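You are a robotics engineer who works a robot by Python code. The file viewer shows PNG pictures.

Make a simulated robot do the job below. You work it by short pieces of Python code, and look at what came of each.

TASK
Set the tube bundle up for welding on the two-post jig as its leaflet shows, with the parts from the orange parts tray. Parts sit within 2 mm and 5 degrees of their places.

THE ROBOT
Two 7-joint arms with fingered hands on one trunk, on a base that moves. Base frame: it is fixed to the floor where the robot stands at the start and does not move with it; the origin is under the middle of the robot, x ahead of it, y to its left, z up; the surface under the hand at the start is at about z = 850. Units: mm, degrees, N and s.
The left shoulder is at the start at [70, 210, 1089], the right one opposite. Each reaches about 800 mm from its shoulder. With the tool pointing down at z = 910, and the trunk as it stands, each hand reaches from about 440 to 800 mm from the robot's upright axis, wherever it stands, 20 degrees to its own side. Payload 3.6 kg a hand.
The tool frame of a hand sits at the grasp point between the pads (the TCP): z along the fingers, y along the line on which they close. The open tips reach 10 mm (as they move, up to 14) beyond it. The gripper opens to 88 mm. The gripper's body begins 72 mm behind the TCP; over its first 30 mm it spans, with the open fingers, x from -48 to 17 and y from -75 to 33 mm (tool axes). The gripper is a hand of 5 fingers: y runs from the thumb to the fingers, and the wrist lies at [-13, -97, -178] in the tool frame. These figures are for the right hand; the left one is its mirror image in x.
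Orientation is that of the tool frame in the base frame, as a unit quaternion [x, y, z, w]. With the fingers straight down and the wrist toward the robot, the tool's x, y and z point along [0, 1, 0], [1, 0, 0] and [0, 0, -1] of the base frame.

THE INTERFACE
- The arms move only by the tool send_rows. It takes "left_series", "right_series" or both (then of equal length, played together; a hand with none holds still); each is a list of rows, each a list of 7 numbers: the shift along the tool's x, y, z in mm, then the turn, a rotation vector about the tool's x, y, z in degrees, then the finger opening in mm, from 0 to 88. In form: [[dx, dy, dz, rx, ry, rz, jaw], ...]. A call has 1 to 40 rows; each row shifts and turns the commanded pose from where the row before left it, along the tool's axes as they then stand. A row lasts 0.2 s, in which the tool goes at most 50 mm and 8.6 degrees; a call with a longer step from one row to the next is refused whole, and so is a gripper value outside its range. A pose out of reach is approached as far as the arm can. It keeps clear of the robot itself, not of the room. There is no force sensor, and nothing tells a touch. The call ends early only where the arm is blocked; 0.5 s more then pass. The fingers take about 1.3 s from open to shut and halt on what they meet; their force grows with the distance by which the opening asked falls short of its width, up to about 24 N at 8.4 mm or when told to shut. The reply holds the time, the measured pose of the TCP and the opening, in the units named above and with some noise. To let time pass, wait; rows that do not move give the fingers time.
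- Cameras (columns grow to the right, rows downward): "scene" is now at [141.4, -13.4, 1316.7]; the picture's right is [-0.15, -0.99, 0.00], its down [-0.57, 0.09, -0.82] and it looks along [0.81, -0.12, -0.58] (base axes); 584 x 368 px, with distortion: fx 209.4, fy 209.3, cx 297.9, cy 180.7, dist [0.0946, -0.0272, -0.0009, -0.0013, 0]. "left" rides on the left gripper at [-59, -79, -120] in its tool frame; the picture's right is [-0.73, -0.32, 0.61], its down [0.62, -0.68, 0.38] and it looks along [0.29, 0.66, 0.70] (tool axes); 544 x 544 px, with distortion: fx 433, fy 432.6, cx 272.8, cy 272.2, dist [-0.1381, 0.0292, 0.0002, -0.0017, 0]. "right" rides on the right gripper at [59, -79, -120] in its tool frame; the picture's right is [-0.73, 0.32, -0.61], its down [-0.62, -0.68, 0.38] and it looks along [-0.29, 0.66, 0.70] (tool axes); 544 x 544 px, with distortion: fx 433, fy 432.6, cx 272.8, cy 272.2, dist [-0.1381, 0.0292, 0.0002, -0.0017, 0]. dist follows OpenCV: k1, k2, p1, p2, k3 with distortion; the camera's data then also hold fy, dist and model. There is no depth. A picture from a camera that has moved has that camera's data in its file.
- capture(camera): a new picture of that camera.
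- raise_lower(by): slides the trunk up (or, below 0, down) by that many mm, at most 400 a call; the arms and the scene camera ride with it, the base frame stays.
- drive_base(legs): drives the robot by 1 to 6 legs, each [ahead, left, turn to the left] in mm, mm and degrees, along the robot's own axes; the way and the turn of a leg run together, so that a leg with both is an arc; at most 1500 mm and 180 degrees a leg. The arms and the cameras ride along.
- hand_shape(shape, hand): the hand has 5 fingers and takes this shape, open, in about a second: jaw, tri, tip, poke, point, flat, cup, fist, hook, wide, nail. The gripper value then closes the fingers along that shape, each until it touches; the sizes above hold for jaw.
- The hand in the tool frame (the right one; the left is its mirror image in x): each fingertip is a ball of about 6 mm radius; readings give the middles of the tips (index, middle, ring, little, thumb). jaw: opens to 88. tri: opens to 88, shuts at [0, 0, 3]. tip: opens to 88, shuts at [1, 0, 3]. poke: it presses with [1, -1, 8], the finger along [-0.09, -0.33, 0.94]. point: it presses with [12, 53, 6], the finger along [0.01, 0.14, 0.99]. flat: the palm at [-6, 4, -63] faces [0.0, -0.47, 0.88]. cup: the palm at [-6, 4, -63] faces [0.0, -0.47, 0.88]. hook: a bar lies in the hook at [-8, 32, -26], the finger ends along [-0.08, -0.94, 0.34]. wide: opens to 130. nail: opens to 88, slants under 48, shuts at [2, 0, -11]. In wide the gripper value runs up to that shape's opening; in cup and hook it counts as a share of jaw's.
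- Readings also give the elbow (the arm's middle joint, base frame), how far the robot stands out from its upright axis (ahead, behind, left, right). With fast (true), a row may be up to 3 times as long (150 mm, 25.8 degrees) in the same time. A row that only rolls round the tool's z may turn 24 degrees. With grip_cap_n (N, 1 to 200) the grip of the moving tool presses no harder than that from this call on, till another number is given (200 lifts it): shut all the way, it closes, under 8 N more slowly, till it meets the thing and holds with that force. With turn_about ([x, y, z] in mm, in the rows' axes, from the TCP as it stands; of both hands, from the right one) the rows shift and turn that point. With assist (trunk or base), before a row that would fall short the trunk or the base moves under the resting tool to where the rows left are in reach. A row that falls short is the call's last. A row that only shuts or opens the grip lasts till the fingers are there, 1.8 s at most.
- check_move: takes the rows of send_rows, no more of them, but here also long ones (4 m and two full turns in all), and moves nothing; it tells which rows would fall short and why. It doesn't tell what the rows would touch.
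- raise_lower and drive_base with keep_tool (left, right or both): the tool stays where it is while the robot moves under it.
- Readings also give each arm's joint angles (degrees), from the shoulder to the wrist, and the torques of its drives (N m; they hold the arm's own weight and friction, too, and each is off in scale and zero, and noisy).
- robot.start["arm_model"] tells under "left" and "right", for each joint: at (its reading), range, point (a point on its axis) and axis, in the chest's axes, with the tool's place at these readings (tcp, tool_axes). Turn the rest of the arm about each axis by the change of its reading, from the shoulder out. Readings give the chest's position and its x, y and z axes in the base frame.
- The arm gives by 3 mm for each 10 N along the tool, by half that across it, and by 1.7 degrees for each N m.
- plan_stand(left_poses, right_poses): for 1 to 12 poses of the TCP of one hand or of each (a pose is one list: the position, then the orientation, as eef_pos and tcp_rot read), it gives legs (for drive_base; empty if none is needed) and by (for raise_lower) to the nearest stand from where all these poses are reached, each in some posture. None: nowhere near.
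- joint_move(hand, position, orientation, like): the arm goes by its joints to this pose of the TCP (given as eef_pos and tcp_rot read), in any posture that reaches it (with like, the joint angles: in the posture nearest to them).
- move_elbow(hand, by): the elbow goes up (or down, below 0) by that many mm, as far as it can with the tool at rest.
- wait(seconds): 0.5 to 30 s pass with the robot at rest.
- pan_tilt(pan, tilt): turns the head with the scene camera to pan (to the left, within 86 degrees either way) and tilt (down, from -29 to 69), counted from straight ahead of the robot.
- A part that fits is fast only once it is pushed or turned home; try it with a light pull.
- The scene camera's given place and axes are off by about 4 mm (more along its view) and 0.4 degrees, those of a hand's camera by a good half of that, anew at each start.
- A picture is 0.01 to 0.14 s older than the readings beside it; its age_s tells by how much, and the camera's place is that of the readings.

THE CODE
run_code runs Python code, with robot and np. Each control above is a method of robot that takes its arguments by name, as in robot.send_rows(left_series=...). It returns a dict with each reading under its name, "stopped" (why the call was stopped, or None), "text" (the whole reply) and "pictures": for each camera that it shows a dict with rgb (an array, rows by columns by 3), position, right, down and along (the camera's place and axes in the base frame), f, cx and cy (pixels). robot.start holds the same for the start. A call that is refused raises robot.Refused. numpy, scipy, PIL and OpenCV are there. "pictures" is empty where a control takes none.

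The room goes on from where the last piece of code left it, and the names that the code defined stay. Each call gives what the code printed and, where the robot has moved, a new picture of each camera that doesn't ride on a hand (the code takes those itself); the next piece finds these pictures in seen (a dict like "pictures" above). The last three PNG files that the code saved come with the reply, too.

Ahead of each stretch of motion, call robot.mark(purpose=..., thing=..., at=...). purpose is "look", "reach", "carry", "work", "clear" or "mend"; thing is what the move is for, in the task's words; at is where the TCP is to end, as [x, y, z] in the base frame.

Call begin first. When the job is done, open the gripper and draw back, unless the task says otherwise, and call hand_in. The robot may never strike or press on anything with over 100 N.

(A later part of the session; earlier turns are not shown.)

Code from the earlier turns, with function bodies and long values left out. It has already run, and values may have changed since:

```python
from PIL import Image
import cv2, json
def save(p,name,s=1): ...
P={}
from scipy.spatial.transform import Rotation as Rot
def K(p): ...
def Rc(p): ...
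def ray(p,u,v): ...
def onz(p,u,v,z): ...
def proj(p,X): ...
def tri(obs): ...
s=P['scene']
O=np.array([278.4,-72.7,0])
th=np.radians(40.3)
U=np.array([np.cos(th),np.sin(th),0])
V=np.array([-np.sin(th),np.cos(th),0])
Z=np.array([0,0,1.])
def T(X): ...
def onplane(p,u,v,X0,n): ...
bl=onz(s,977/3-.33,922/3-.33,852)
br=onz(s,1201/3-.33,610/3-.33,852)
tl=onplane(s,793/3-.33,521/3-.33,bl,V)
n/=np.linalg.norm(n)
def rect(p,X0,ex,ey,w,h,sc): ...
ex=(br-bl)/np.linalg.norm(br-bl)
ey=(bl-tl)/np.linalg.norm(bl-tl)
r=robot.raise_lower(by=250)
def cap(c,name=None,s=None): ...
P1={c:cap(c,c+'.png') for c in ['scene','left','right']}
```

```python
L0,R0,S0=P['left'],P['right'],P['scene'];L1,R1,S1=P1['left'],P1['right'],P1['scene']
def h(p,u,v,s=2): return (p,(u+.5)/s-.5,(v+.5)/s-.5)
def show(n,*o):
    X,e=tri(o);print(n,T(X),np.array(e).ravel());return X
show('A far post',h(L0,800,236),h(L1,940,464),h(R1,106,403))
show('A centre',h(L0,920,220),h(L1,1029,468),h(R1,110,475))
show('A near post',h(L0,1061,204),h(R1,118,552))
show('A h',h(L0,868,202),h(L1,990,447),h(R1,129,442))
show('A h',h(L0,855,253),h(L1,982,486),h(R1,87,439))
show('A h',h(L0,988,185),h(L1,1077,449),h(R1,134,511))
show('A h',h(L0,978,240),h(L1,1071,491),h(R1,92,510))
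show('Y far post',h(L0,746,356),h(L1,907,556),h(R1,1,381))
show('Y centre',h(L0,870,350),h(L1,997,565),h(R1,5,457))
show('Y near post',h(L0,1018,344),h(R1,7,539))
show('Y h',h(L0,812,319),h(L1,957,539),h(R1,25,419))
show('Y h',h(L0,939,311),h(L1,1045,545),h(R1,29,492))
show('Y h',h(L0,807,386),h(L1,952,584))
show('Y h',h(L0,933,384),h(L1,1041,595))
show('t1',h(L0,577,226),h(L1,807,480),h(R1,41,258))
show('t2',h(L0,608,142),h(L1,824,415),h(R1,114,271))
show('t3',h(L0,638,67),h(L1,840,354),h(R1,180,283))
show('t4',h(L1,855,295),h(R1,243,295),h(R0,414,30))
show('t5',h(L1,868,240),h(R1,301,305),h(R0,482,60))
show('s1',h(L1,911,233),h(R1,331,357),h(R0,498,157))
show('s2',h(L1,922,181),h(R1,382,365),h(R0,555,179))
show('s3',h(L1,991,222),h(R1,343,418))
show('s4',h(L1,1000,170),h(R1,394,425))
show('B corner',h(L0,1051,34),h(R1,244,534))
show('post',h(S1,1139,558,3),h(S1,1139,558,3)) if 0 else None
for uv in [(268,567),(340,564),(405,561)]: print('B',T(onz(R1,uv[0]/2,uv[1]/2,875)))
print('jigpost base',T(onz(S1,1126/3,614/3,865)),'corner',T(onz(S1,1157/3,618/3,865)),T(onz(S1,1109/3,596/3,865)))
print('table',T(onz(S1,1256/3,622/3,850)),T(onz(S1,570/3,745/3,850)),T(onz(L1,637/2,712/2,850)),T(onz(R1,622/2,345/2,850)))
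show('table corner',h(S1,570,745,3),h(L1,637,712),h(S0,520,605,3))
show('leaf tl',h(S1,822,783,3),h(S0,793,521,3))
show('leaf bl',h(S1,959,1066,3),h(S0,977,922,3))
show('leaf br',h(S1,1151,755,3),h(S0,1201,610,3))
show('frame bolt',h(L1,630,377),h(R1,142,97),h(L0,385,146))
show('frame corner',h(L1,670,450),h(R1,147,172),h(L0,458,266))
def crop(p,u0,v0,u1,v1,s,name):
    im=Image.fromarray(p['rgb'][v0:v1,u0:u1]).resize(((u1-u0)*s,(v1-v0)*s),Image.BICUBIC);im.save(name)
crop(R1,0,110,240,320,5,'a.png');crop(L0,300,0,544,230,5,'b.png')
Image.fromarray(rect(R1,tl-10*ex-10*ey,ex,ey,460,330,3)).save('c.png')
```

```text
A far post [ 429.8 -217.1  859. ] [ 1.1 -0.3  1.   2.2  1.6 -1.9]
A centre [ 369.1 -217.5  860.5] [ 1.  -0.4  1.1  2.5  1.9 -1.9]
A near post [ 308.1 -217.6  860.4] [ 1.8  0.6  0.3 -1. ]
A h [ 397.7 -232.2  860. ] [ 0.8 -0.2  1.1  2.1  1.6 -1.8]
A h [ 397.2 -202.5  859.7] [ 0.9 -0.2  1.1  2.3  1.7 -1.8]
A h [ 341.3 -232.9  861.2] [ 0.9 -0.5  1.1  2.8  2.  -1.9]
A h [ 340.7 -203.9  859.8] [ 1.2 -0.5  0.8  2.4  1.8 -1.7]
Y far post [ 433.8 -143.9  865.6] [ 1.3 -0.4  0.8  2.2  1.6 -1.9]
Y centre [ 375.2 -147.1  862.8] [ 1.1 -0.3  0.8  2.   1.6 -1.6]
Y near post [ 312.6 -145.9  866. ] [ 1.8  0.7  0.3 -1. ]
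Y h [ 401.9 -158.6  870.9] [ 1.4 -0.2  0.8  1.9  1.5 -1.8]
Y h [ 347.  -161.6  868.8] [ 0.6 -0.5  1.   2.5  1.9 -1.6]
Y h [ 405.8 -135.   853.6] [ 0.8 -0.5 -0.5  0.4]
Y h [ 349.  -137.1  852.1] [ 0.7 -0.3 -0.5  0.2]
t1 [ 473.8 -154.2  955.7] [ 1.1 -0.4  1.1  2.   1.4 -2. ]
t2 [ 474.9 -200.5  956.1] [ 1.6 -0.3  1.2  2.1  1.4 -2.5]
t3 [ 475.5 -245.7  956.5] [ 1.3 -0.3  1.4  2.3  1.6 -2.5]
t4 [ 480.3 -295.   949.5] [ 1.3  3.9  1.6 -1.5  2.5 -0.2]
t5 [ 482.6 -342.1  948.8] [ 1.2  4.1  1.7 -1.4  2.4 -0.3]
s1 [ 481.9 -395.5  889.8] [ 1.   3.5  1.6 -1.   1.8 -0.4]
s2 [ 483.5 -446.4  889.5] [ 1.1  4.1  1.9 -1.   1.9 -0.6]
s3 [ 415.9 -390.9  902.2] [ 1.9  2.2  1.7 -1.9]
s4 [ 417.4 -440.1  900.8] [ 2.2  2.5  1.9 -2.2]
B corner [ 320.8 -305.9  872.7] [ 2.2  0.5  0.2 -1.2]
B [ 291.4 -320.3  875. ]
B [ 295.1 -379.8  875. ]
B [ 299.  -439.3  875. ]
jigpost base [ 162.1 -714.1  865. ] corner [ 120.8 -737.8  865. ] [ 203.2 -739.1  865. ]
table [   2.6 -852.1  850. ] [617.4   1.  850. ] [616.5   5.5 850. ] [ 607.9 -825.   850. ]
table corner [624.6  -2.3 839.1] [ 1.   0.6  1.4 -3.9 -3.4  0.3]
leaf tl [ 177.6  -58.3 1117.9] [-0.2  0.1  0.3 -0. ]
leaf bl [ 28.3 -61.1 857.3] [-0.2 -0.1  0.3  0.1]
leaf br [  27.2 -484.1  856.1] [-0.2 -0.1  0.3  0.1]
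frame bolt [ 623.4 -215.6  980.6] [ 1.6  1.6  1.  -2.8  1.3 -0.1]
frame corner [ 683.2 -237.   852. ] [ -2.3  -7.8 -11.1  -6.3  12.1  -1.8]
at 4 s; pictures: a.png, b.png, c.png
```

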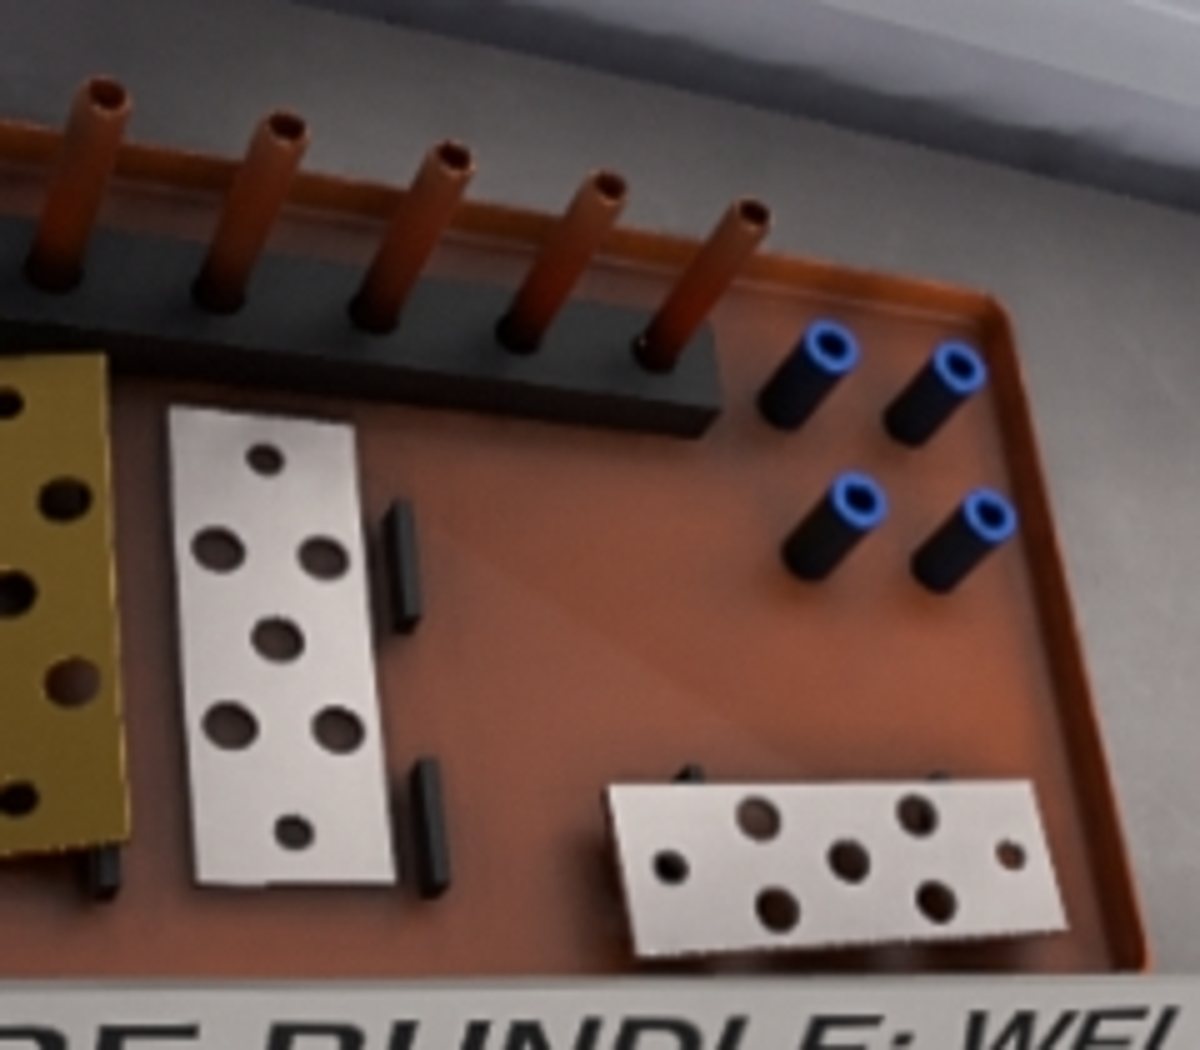

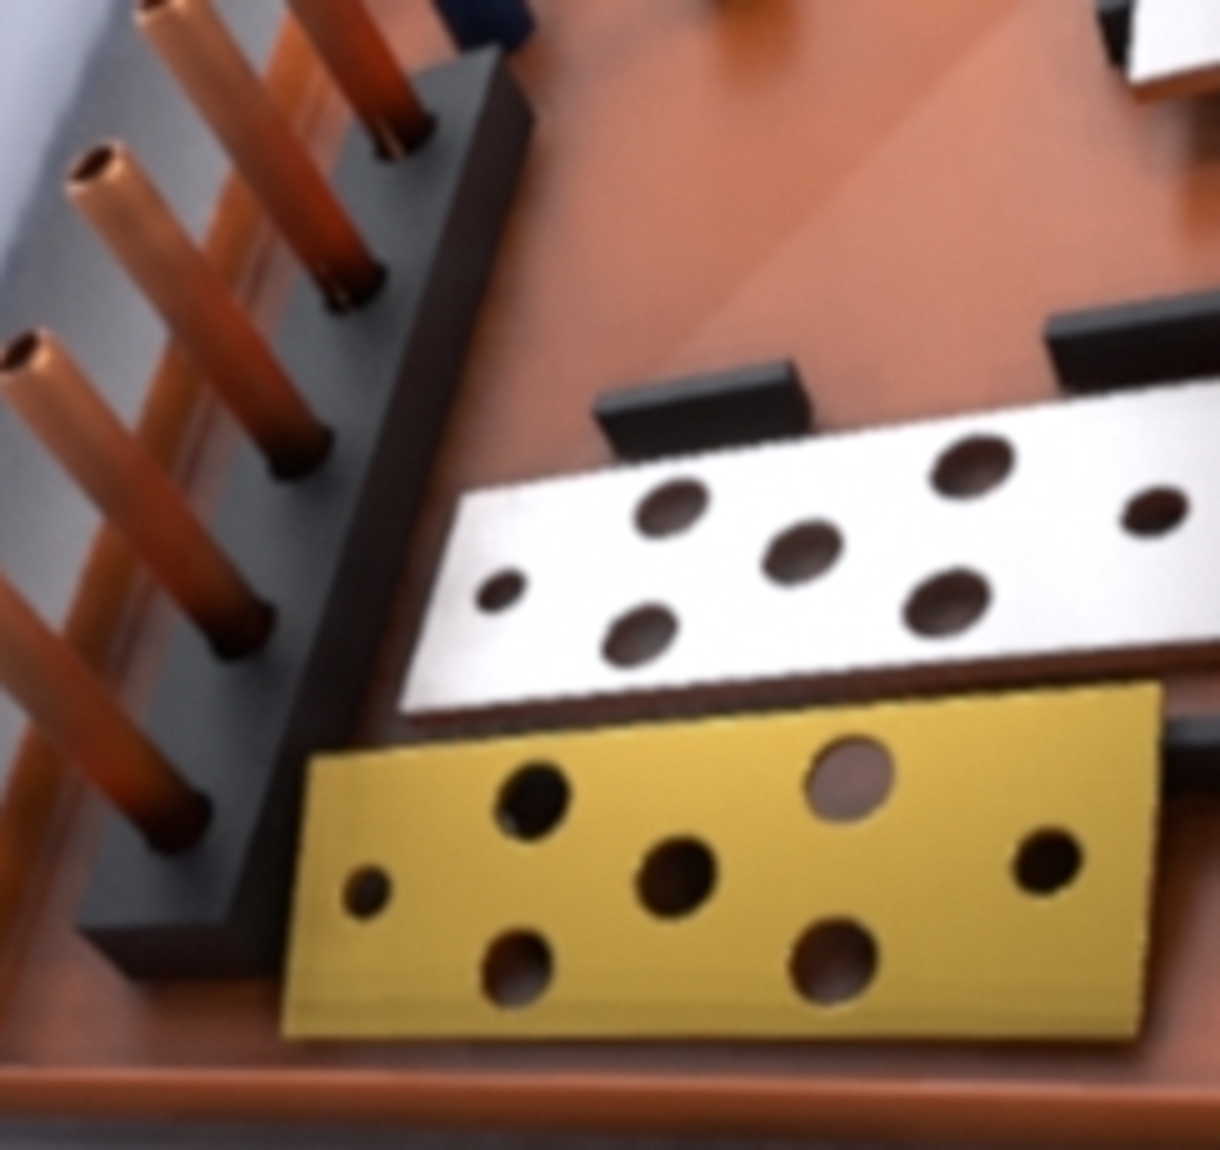

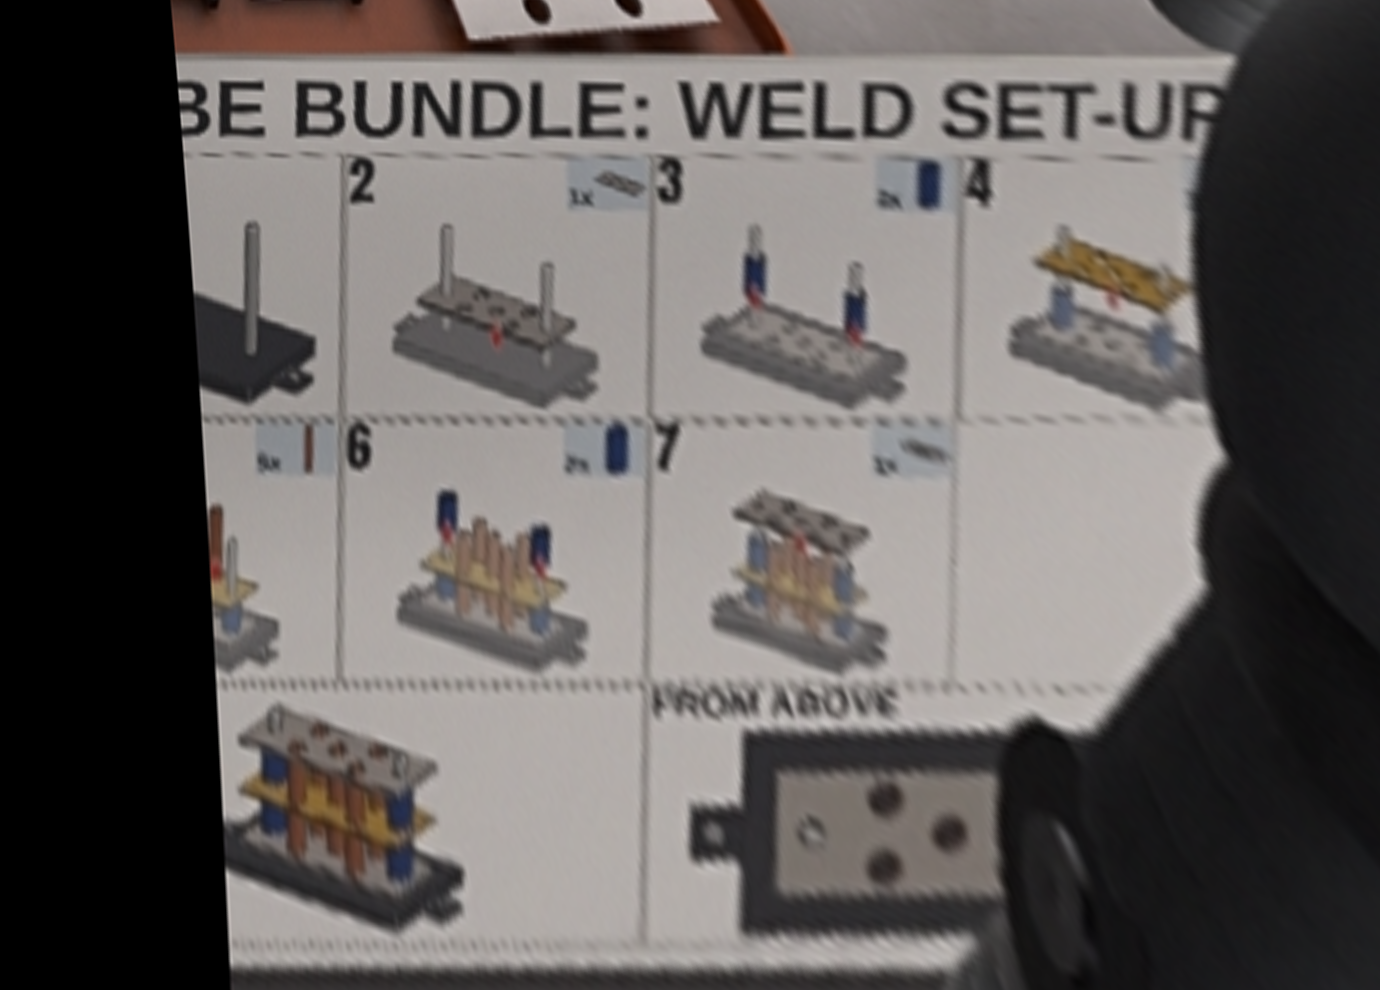

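```python
robot.mark(purpose="look",thing="floor and table legs",at=[452,-142,1327])
r=robot.pan_tilt(pan=-30,tilt=69)
S2=cap('scene','scene.png')
print({k:v for k,v in S2.items() if k!='rgb'})
```

```text
{'position': array([ 102.7,  -28. , 1521.2]), 'right': array([-0.5, -0.9,  0. ]), 'down': array([-0.8,  0.5, -0.4]), 'along': array([ 0.3, -0.2, -0.9]), 'f': 209.4, 'cx': 297.9, 'cy': 180.7, 'fy': 209.3, 'dist': array([ 0.1, -0. , -0. , -0. ,  0. ]), 'model': 'radial', 'age_s': 0.022}
at 5 s; pictures: scene, scene.png
```

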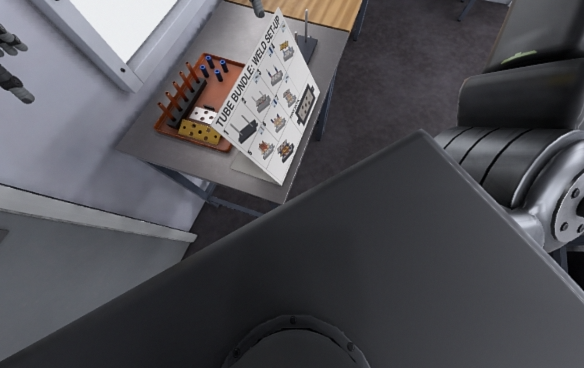

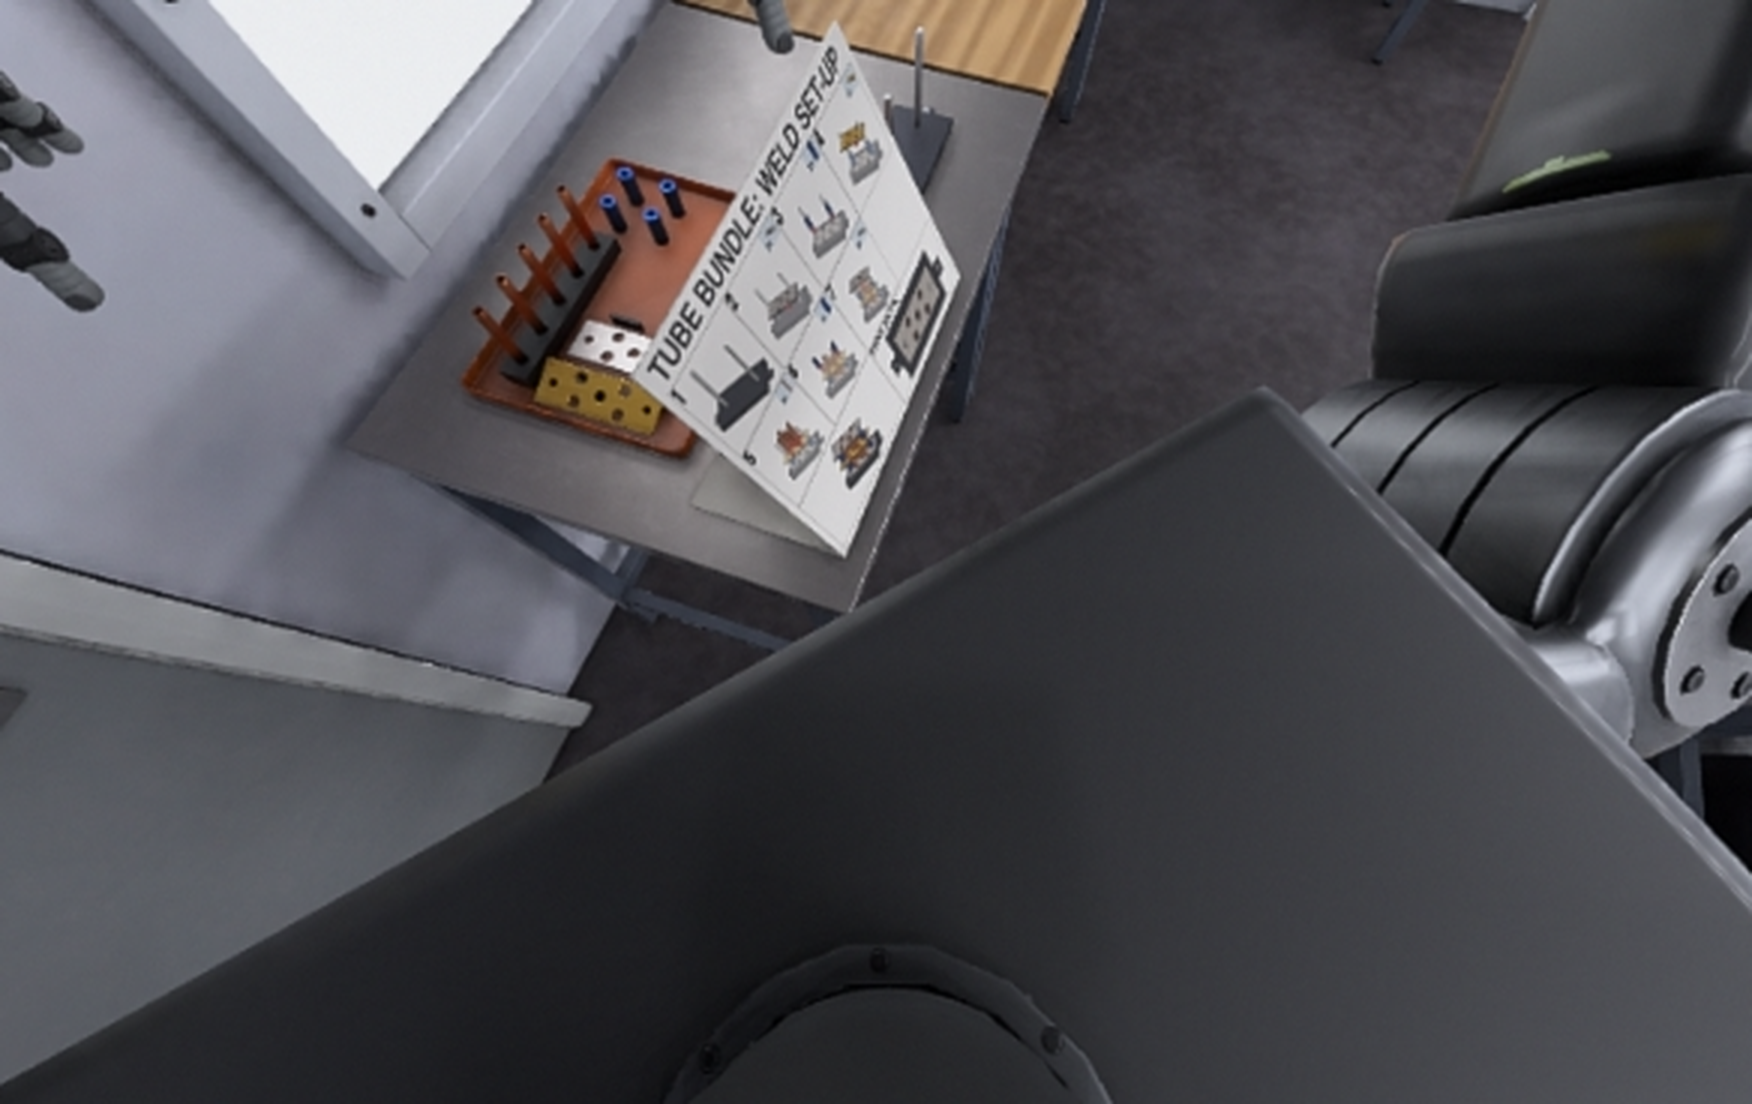

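```python
show('post R top',h(S1,1139,558,3),h(S2,919,30,3))
show('leaf tr',h(S1,1078,553,3),h(S2,836,21,3))
show('leaf tl',h(S1,822,783,3),h(S0,793,521,3),h(S2,633,374,3))
print('post base',T(onz(S2,919/3-.33,124/3-.33,866)),'post2 top',T(onz(S2,888/3-.33,97/3-.33,975)))
for uv in [(953,119),(890,105),(925,190)]: print('jig',T(onz(S2,uv[0]/3-.33,uv[1]/3-.33,866)))
for uv in [(1048,95),(850,610),(345,447),(692,505)]: print('table',T(onz(S2,uv[0]/3-.33,uv[1]/3-.33,850)))
for uv in [(958,422),(1065,122),(650,618),(1375,62)]: print('leg',T(onz(S2,uv[0]/3-.33,uv[1]/3-.33,0)))
for z in (1390,1400,1410,1420,1430): print('chest',onz(S2,1263/3,388/3,z),onz(S2,0,1085/3,z))
AM=robot.start['arm_model']
def rotm(a,t):
    x,y,z=a;c=np.cos(t);s_=np.sin(t);C=1-c
    return np.array([[c+x*x*C,x*y*C-z*s_,x*z*C+y*s_],[y*x*C+z*s_,c+y*y*C,y*z*C-x*s_],[z*x*C-y*s_,z*y*C+x*s_,c+z*z*C]])
MD={}
for hd in AM:
    m=AM[hd];ax=np.array(m['axis']);ax/=np.linalg.norm(ax,axis=1)[:,None]
    MD[hd]=dict(at=np.array(m['at']),rng=np.array(m['range']),pt=np.array(m['point']),ax=ax,tcp=np.array(m['tcp']),R=Rot.from_matrix(np.array(m['tool_axes']).T).as_matrix())
def fk(hd,q):
    m=MD[hd];R=np.eye(3);t=np.zeros(3);pts=[];axs=[]
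    for i in range(7):
        p=R@m['pt'][i]+t;a=R@m['ax'][i];pts.append(p);axs.append(a)
        Ri=rotm(a,np.radians(q[i]-m['at'][i]));R=Ri@R;t=Ri@(t-p)+p
    return R@m['tcp']+t,R@m['R'],np.array(pts),np.array(axs)
for hd in MD:
    print(hd,fk(hd,np.zeros(7)))
```

```text
post R top [ 163.9 -696.4  990.5] [-0.2  0.1  0.2 -0.2]
leaf tr [ 156.9 -435.7 1146. ] [-0.5  0.2  0.5 -0.5]
leaf tl [ 177.8  -59.3 1117.4] [ 0.  -0.2  0.7 -0.1 -0.4  0.4]
post base [ 164.6 -710.3  866. ] post2 top [ 169.7 -596.6  975. ]
jig [ 121.6 -735.9  866. ]
jig [ 216.4 -731.2  866. ]
jig [ 116.6 -596.9  866. ]
table [   8.2 -849.4  850. ]
table [  1.2  -5.8 850. ]
table [614.5   5.9 850. ]
table [218.8 -61.5 850. ]
leg [  47.8 -807.     0. ]
leg [   64.9 -2010.7     0. ]
leg [587.7 -18.5   0. ]
leg [ -845.7 -2586.7     0. ]
chest [ 136.6 -149.8 1390. ] [ 136.8  115.7 1390. ]
chest [ 134.1 -140.5 1400. ] [ 134.2  104.7 1400. ]
chest [ 131.5 -131.2 1410. ] [ 131.6   93.8 1410. ]
chest [ 128.9 -122.  1420. ] [ 129.    82.8 1420. ]
chest [ 126.3 -112.7 1430. ] [ 126.4   71.9 1430. ]
left (array([  39.6,  197.5, -798.1]), array([[ 0. ,  0.8, -0.6],
       [ 1. , -0. , -0. ],
       [-0. , -0.6, -0.8]]), array([[  67.3,  142.3,    0.3],
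       [  67.3,  210.2,    0.3],
       [  67.6,  210.2,  -91.7],
       [  97.2,  210.2, -306.4],
       [  68.4,  210.2, -399.7],
       [  68.8,  210.2, -597.7],
       [  68.9,  210.2, -652.7]]), array([[ 0., -1., -0.],
       [ 1., -0.,  0.],
       [-0., -0.,  1.],
       [ 0., -1.,  0.],
       [-0.,  0.,  1.],
       [-0., -1.,  0.],
       [-0.,  0.,  1.]]))
right (array([  39.6, -197.8, -798. ]), array([[ 0. ,  0.8, -0.6],
       [ 1. ,  0. ,  0. ],
       [ 0. , -0.6, -0.8]]), array([[  67.3, -142.4,    0.3],
       [  67.3, -210.4,    0.3],
       [  67.6, -210.4,  -91.7],
       [  97.2, -210.4, -306.4],
       [  68.3, -210.4, -399.7],
       [  68.7, -210.3, -597.7],
       [  68.9, -210.4, -652.6]]), array([[ 0., -1., -0.],
       [-1.,  0., -0.],
       [ 0.,  0., -1.],
       [-0., -1., -0.],
       [ 0.,  0., -1.],
       [-0., -1., -0.],
       [ 0.,  0., -1.]]))
at 5 s; pictures: none, as the robot has not moved
```

```python
Z0={hd:fk(hd,np.zeros(7)) for hd in MD}
def Ry(t): return rotm([0,1,0],t)
def Rz(t): return rotm([0,0,1],t)
PS=np.radians(np.arange(-180,180,5.))
def ik_all(hd,p,R,ps=PS):
    # chest frame; returns q (n,7), elbow (n,3), wrist
    t0,R0_,pts,_=Z0[hd];S=pts[1];E0=pts[3]-S;F0=pts[5]-pts[3]
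    wt=R0_.T@(pts[5]-t0);W=p+R@wt;d=W-S;D=np.linalg.norm(d)
    a=np.linalg.norm(E0);b=np.linalg.norm(F0)
    c=(D*D-a*a-b*b)/(2*a*b)
    if abs(c)>1: return None
    off=np.arctan2(E0[0],-E0[2])-np.arctan2(F0[0],-F0[2])
    q4=np.arccos(c)+off
    w0=E0+Ry(-q4)@F0;w0/=np.linalg.norm(w0);dn=d/D
    y0=np.array([0,1.,0]);A=np.array([w0,y0,np.cross(w0,y0)]).T
    e1=np.cross(dn,[0,0,1.]);e1/=np.linalg.norm(e1);e2=np.cross(dn,e1)
    y=np.cos(ps)[:,None]*e1+np.sin(ps)[:,None]*e2
    B=np.stack([np.tile(dn,(len(ps),1)),y,np.cross(dn,y)],2)
    R3=B@A.T
    sg=-1 if hd=='right' else 1
    e=Rot.from_matrix(R3).as_euler('YXZ',degrees=True)
    Rw=np.transpose(R3@Ry(-q4),(0,2,1))@R@R0_.T
    w=Rot.from_matrix(Rw).as_euler('ZYZ',degrees=True)
    E=S+R3@E0;Q=[];EE=[]
    for ee in (e,np.c_[e[:,0]+180,180-e[:,1],e[:,2]+180]):
        for ww in (w,np.c_[w[:,0]+180,-w[:,1],w[:,2]+180]):
            q=np.c_[-ee[:,0],sg*ee[:,1],sg*ee[:,2],np.full(len(ps),np.degrees(q4)),sg*ww[:,0],-ww[:,1],sg*ww[:,2]]
            Q.append((q+180)%360-180);EE.append(E)
    Q=np.vstack(Q);EE=np.vstack(EE);rg=MD[hd]['rng']
    mg=np.minimum(Q-rg[:,0],rg[:,1]-Q).min(1);ok=mg>0
    if not ok.any(): return None
    return Q[ok],EE[ok],W,mg[ok]
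import warnings;warnings.filterwarnings('ignore')
m=MD['right'];o=ik_all('right',*fk('right',[100,40,-90,100,60,-60,60])[:2]);i=np.abs(o[0]-[100,40,-90,100,60,-60,60]).sum(1).argmin();print(o[0][i],fk('right',o[0][i])[0],fk('right',[100,40,-90,100,60,-60,60])[0])
o=ik_all('left',*fk('left',[100,40,-90,100,60,-60,60])[:2]);i=np.abs(o[0]-[100,40,-90,100,60,-60,60]).sum(1).argmin();print(o[0][i])
LB=np.array([28,-59,852.]);Le=np.array([152,0,263.]);LL=np.linalg.norm(Le);Le/=LL
def dleaf(X):
    d=X-LB;a=np.clip(d@Le,0,LL);b=np.clip(d[...,1],-430,0)
    return np.linalg.norm(d-a[...,None]*Le-b[...,None]*np.array([0,1.,0]),axis=-1)
def toolR(yaw,lean=0,pitch=0):
    # table frame; y axis heading = yaw (deg from +u), z down; lean about y, pitch about x
    c,s_=np.cos(np.radians(yaw)),np.sin(np.radians(yaw))
    R=np.array([[-s_,c,0],[c,s_,0],[0,0,-1.]]).T
    return R@rotm([0,1,0],np.radians(lean))@rotm([1,0,0],np.radians(pitch))
def handpts(hd):
    a=np.array([[0,-45,-20,15],[-15,50,-20,25],[-15,-10,-80,45],[-13,-55,-120,42],[59,-79,-120,28],[-13,-97,-178,56]],float)
    if hd=='left':a[:,0]*=-1
    return a
def evalpose(hd,st,p,R,full=False):
    ur,vr,ph,zc=st;C=np.array([ur,vr,zc]);Rb=Rz(np.radians(ph))
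    hp=handpts(hd);HP=np.array(p)+hp[:,:3]@R.T
    ch=min((dleaf(HP)-hp[:,3]).min(),(620-HP[:,0]-hp[:,3]).min())
    o=ik_all(hd,Rb.T@(np.array(p)-C),Rb.T@R)
    if o is None: return -999
    Q,E,W,mg=o;S=Z0[hd][2][1]
    tt=np.linspace(0,1,9)[None,:,None]
    ua=S+(E[:,None]-S)*tt;fa=E[:,None]+(W-E[:,None])*tt
    # self: chest box
    def dbox(X): return np.linalg.norm(np.maximum(np.abs(X-[0,0,-120])-[134,140,180],0),axis=-1)
    cs=np.minimum(dbox(fa).min(1)-50,dbox(ua[:,4:]).min(1)-45)+20
    ua=ua@Rb.T+C;fa=fa@Rb.T+C
    cl=np.minimum((dleaf(ua)-58).min(1),(dleaf(fa)-50).min(1))
    cl=np.minimum(cl,fa[:,:,2].min(1)-50-980)
    sc=np.minimum(np.minimum(np.minimum(cl,cs),mg*5),ch)
    i=sc.argmax()
    if full: return sc[i],Q[i],E[i]@Rb.T+C,dict(cl=cl[i],cs=cs[i],mg=mg[i],ch=ch)
    return sc[i]
tasks={'A':[((370,-218,860),toolR(90))],'Y':[((375,-147,865),toolR(90))],
 'B':[((295,-380,875),toolR(y)) for y in (0,180)],
 't1':[((478,-154,940),toolR(y)) for y in (0,30,60,90)],
 's':[((482,-445,885),toolR(y)) for y in (0,30,60,90)],
 'jl':[((165,-650,870),toolR(y)) for y in (0,)],'jh':[((165,-650,1010),toolR(y)) for y in (0,)]}
import time;t=time.time();res=[]
for ur in (-290,-220,-160):
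  res=[]
  for vr in range(-800,-250,60):
    for ph in (0,20,40,60,80):
      for zc in (1200,1270,1340,1400):
        st=(ur,vr,ph,zc);sc=[max(evalpose('right',st,p,R) for p,R in tasks[k]) for k in tasks]
        res.append((sum(x>10 for x in sc)*1000+sum(min(max(x,-50),40) for x in sc),st,np.round(sc)))
  res.sort(key=lambda x:-x[0]);print(list(tasks))
  for x in res[:6]:print(x[1:])
print(time.time()-t)
```

```text
[ 98.7  40.1 -88.1 100.   59.6 -61.   59.1] [613.5 -94.9 -71.4] [613.5 -93.8 -72.5]
[ 98.7  40.1 -88.1 100.   59.6 -61.   59.1]
['A', 'Y', 'B', 't1', 's', 'jl', 'jh']
((-290, -380, 60, 1270), array([ 8., 13., 23., 77., 33., 18., 50.]))
((-290, -380, 60, 1340), array([ 8., 13., 23., 79., 33., 18., 80.]))
((-290, -320, 60, 1200), array([ 8., 13., 23., 78., 33., 18., 62.]))
((-290, -320, 60, 1270), array([ 8., 13., 23., 79., 33., 18., 87.]))
((-290, -320, 60, 1340), array([ 8., 13., 23., 79., 33., 18., 75.]))
((-290, -320, 60, 1400), array([ 8., 13., 23., 79., 33., 18., 58.]))
['A', 'Y', 'B', 't1', 's', 'jl', 'jh']
((-220, -320, 40, 1340), array([ 8., 13., 23., 79., 33., 18., 52.]))
((-220, -320, 40, 1400), array([ 8., 13., 23., 79., 33., 18., 92.]))
((-220, -260, 20, 1270), array([ 8., 13., 23., 72., 33., 18., 49.]))
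((-220, -260, 20, 1340), array([ 8., 13., 23., 67., 33., 18., 79.]))
((-220, -260, 40, 1200), array([ 8., 13., 23., 79., 33., 18., 66.]))
((-220, -260, 40, 1270), array([ 8., 13., 23., 79., 33., 18., 78.]))
['A', 'Y', 'B', 't1', 's', 'jl', 'jh']
((-160, -320, 20, 1400), array([ 8., 13., 23., 68., 33., 18., 49.]))
((-160, -320, 40, 1400), array([ 8., 13., 23., 79., 33., 18., 69.]))
((-160, -260, 20, 1340), array([ 8., 13., 23., 79., 33., 18., 52.]))
((-160, -260, 20, 1400), array([ 8., 13., 23., 79., 33., 18., 92.]))
((-160, -260, 40, 1200), array([ 8., 13., 23., 68., 33., 18., 45.]))
((-160, -260, 40, 1270), array([ 8., 13., 23., 79., 33., 18., 63.]))
15.973677158355713
at 5 s; pictures: none, as the robot has not moved
```

```python
def Rfrom(y,z):
    y=np.array(y,float);z=np.array(z,float);z/=np.linalg.norm(z);y-=z*(y@z);y/=np.linalg.norm(y);return np.array([np.cross(y,z),y,z]).T
def evalpose(hd,st,p,R,full=False):
    ur,vr,ph,zc=st;C=np.array([ur,vr,zc]);Rb=Rz(np.radians(ph))
    hp=handpts(hd);HP=np.array(p)+hp[:,:3]@R.T
    ch=min((dleaf(HP)-hp[:,3]).min(),(620-HP[:,0]-hp[:,3]).min())
    o=ik_all(hd,Rb.T@(np.array(p)-C),Rb.T@R)
    if o is None: return -999
    Q,E,W,mg=o;S=Z0[hd][2][1]
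    tt=np.linspace(0,1,9)[None,:,None]
    ua=S+(E[:,None]-S)*tt;fa=E[:,None]+(W-E[:,None])*tt
    def dbox(X): return np.linalg.norm(np.maximum(np.abs(X-[0,0,-120])-[134,140,180],0),axis=-1)
    def dhead(X): return np.linalg.norm(X-[70,0,190],axis=-1)-110
    cs=np.minimum(np.minimum(dbox(fa).min(1)-50,dbox(ua[:,4:]).min(1)-45),dhead(fa).min(1)-50)+30
    ua=ua@Rb.T+C;fa=fa@Rb.T+C
    cl=np.minimum((dleaf(ua)-58).min(1),(dleaf(fa)-50).min(1))
    sc=np.minimum(np.minimum(cl,cs),mg*4)
    i=sc.argmax()
    if full: return round(sc[i]),np.round(Q[i]),np.round(E[i]@Rb.T+C),dict(cl=round(cl[i]),cs=round(cs[i]),mg=round(mg[i]),ch=round(ch))
    return sc[i]
RY=Rfrom([0,-.57,-.82],[0,.82,-.57]);RYj=Rfrom([0,0,-1],[1,0,0])
tasks={'A':[((370,-218,860),toolR(90))],'Y':[((372,-163,876),RY)],'Yjh':[((147,-650,1010),RYj)],'Yjl':[((147,-650,912),RYj)],
 'B':[((295,-380,875),toolR(180))],'Bj':[((165,-650,1010),toolR(180))],
 't1':[((478,-154,945),toolR(y)) for y in (60,90)],'t1up':[((478,-154,1000),toolR(y)) for y in (60,90)],
 's':[((482,-445,885),toolR(y)) for y in (60,90)],'tj':[((165,-650,1080),toolR(y)) for y in (60,90)],
 'jl':[((165,-650,870),toolR(y)) for y in (0,)],'jh':[((165,-650,1010),toolR(y)) for y in (0,)]}
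for ur in (-270,-230):
  res=[]
  for vr in range(-620,-200,50):
    for ph in (0,15,30,45,60):
      for zc in (1270,1335,1400):
        st=(ur,vr,ph,zc);sc=[max(evalpose('right',st,p,R) for p,R in tasks[k]) for k in tasks]
        res.append((min(sc)*5+sum(min(max(x,-50),70) for x in sc),st,np.round(sc)))
  res.sort(key=lambda x:-x[0]);print(list(tasks))
  for x in res[:8]:print(x[1:])
st=res[0][1]
for k in tasks:
    for p,R in tasks[k]: print(k,evalpose('right',st,p,R,True))
```

```text
['A', 'Y', 'Yjh', 'Yjl', 'B', 'Bj', 't1', 't1up', 's', 'tj', 'jl', 'jh']
((-270, -270, 45, 1270), array([ 56.,  63.,  23.,  24.,  24.,  93.,  83.,  95.,  51.,  44., 116.,  73.]))
((-270, -220, 45, 1270), array([54., 58., 30., 38., 29., 79., 86., 98., 21., 46., 97., 87.]))
((-270, -320, 45, 1335), array([ 67.,  69.,   6.,  26.,  40., 110.,  97., 128.,  55.,  72., 101.,  65.]))
((-270, -320, 45, 1270), array([ 57.,  66.,  29.,  13.,  22., 104.,  77., 100.,  68.,  35., 103.,  44.]))
((-270, -370, 45, 1335), array([ 60.,  62.,   1.,  24.,  39., 104.,  38., 116.,  79.,  58.,  90.,  33.]))
((-270, -270, 30, 1270), array([ 40.,  47.,  36.,  61.,  12.,  79.,  53.,  88.,   3.,  63., 119.,  61.]))
((-270, -320, 60, 1335), array([ 84.,  83., -20.,   1.,  57., 125., 118., 138.,  73.,  53.,  53.,  51.]))
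((-270, -270, 60, 1270), array([ 65.,  63., -17.,  -0.,  68.,  90.,  85., 118.,  62.,  23.,  45.,  32.]))
['A', 'Y', 'Yjh', 'Yjl', 'B', 'Bj', 't1', 't1up', 's', 'tj', 'jl', 'jh']
((-230, -270, 30, 1335), array([ 68.,  71.,  44.,  45.,  39.,  96., 101., 124.,  66.,  78., 135.,  64.]))
((-230, -220, 30, 1270), array([ 57.,  63.,  66.,  52.,  28.,  97.,  87., 104.,  52.,  42., 135.,  81.]))
((-230, -320, 30, 1335), array([ 64.,  65.,  30.,  39.,  40.,  95.,  83., 122.,  87.,  74.,  94.,  32.]))
((-230, -220, 45, 1335), array([ 84.,  85.,  15.,  33.,  50., 123., 120., 141.,  77.,  68.,  73.,  84.]))
((-230, -270, 30, 1270), array([ 62.,  65.,  30.,  36.,  26., 101.,  81., 102.,  71.,  48., 103.,  43.]))
((-230, -320, 45, 1400), array([ 86.,  87.,   2.,  31.,  67., 135., 129., 164.,  88., 105.,  98.,  84.]))
((-230, -220, 45, 1270), array([ 69.,  74.,   8.,  18.,  44., 103.,  90.,  96.,  69.,  39.,  69.,  79.]))
((-230, -270, 45, 1335), array([ 88.,  90.,  -3.,  18.,  57., 133., 119., 139.,  93.,  71.,  72.,  89.]))
A (68, array([  74.,   38., -129.,   59.,  -11.,   27.,   84.]), array([ 228., -447., 1248.]), {'cl': 68, 'cs': 150, 'mg': 18, 'ch': 153})
Y (71, array([  77.,   34., -127.,   65.,  118.,  -30.,  136.]), array([ 232., -423., 1259.]), {'cl': 71, 'cs': 144, 'mg': 20, 'ch': 132})
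Yjh (44, array([  37.,  109., -136.,  127.,  -64.,  -68.,  -21.]), array([  26., -708., 1385.]), {'cl': 182, 'cs': 204, 'mg': 11, 'ch': 109})
Yjl (45, array([-55.,  -4.,  45., 109.,  80., -22., 127.]), array([-273., -538., 1140.]), {'cl': 147, 'cs': 56, 'mg': 11, 'ch': 101})
B (39, array([  79.,   44., -134.,   63.,  -44.,   71.,   27.]), array([ 228., -479., 1268.]), {'cl': 81, 'cs': 161, 'mg': 10, 'ch': 141})
Bj (96, array([-29., 123., -45., 102., -36.,  56.,  -3.]), array([ 147., -606., 1455.]), {'cl': 135, 'cs': 190, 'mg': 24, 'ch': 101})
t1 (101, array([  79.,   29., -120.,   44.,  136.,  -26.,  -39.]), array([ 232., -393., 1265.]), {'cl': 101, 'cs': 136, 'mg': 27, 'ch': 79})
t1 -999
t1up (124, array([  83.,   36., -111.,   54.,  115.,  -31.,  -23.]), array([ 238., -423., 1290.]), {'cl': 124, 'cs': 147, 'mg': 36, 'ch': 79})
t1up -999
s (66, array([  66.,   51., -125.,   32.,    3.,   42.,   84.]), array([ 207., -517., 1233.]), {'cl': 66, 'cs': 168, 'mg': 22, 'ch': 75})
s -999
tj (60, array([155.,  46.,  97., 112.,  61.,  63.,  11.]), array([ 127., -586., 1507.]), {'cl': 244, 'cs': 178, 'mg': 15, 'ch': 103})
tj (78, array([ 29., 128., -89., 103.,  -9.,  56.,  46.]), array([  -4., -684., 1479.]), {'cl': 245, 'cs': 186, 'mg': 19, 'ch': 86})
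jl (135, array([-25.,  97., -68., 108., 130.,  46., -11.]), array([  99., -678., 1338.]), {'cl': 135, 'cs': 209, 'mg': 34, 'ch': 76})
jh (64, array([137.,  52., 111., 128., 123.,  62.,  14.]), array([ 169., -581., 1450.]), {'cl': 168, 'cs': 185, 'mg': 16, 'ch': 107})
at 5 s; pictures: none, as the robot has not moved
```

```python
robot.mark(purpose="look",thing="floor on the way to the table's front",at=[452,-142,1327])
r=robot.pan_tilt(pan=-86,tilt=40)
S3=cap('scene')
def W(t): return O+t[0]*U+t[1]*V+t[2]*Z
im=cv2.resize(S3['rgb'],None,fx=3,fy=3,interpolation=cv2.INTER_CUBIC)
for u in range(-1500,1,250):
    for v in range(-1500,1001,250):
        X=W((u,v,0));c=(X-S3['position'])@Rc(S3)
        if c[2]>0 and np.hypot(c[0],c[1])/c[2]<1.6:
            a=proj(S3,X)[0]*3+1;cv2.circle(im,(int(a[0]),int(a[1])),3,(255,255,0),-1);cv2.putText(im,f"{u},{v}",(int(a[0])+4,int(a[1])),0,.4,(255,255,0),1)
Image.fromarray(im).save('a.png')
```

```text
at 7 s; pictures: scene, a.png
```

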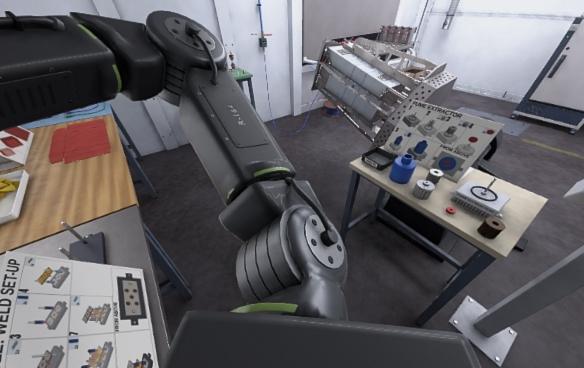

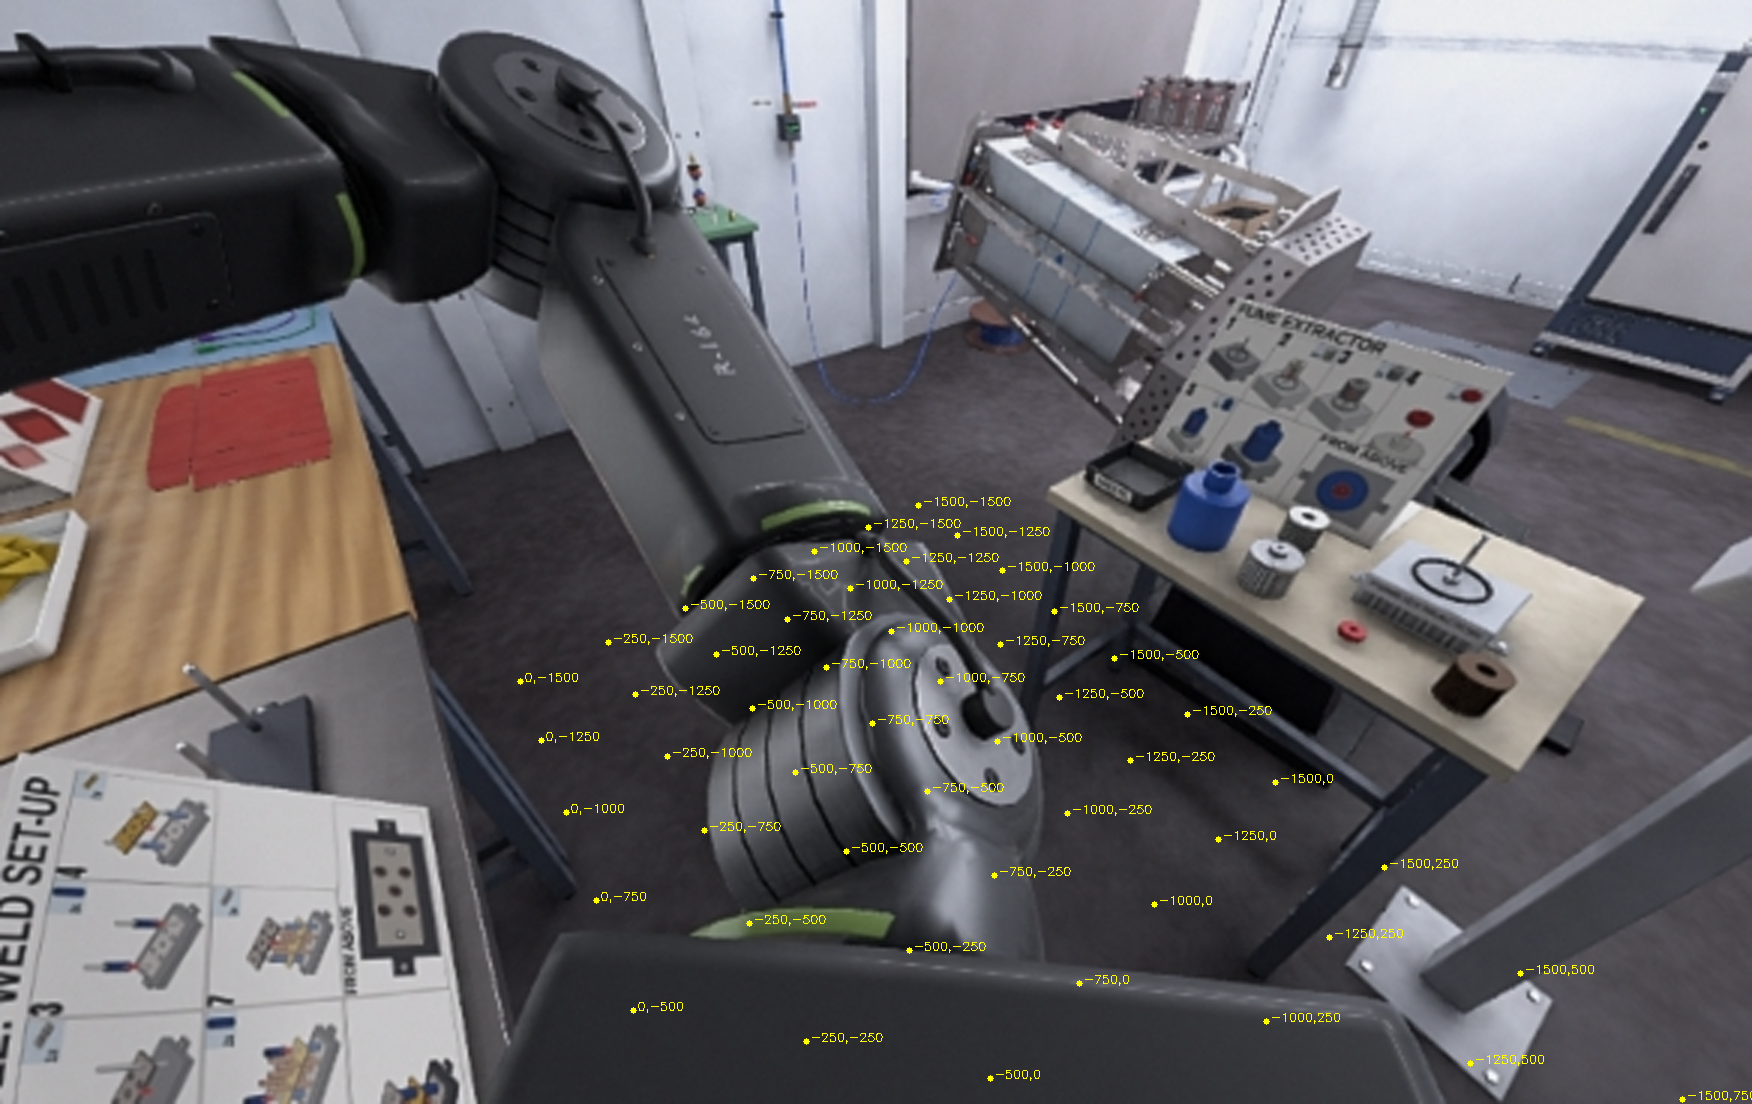

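```python
def base_T(r):
    x,y,hh=r['robot x, y, heading'];t=T([x,y,0]);return np.array([t[0],t[1],hh-np.degrees(th)])
def leg(a,b):
    d=np.array(b[:2])-a[:2];dt=b[2]-a[2];ang=np.radians(a[2]+dt/2)
    k=1 if abs(dt)<1e-3 else np.radians(dt/2)/np.sin(np.radians(dt/2))
    return [float(k*(d[0]*np.cos(ang)+d[1]*np.sin(ang))),float(k*(-d[0]*np.sin(ang)+d[1]*np.cos(ang))),float(dt)]
a=base_T(r);print(a,leg(a,(-390,-20,-5)))
robot.mark(purpose="reach",thing="stand at the parts tray and jig",at=W((232,-197,1326)).tolist())
r=robot.drive_base(legs=[leg(a,(-390,-20,-5))])
print(r['stopped'],base_T(r),r['t'])
P4={c:cap(c) for c in ['scene','left','right']}
save(P4['right'],'right.png',2);save(P4['left'],'left.png',2)
```

```text
[-167.5  235.5  -40.2] [-108.90781815122307, -326.5348426969428, 35.199999999999996]
None [-392.2  -26.6   -5.2] 9.9
at 10 s; pictures: scene, right.png, left.png
```

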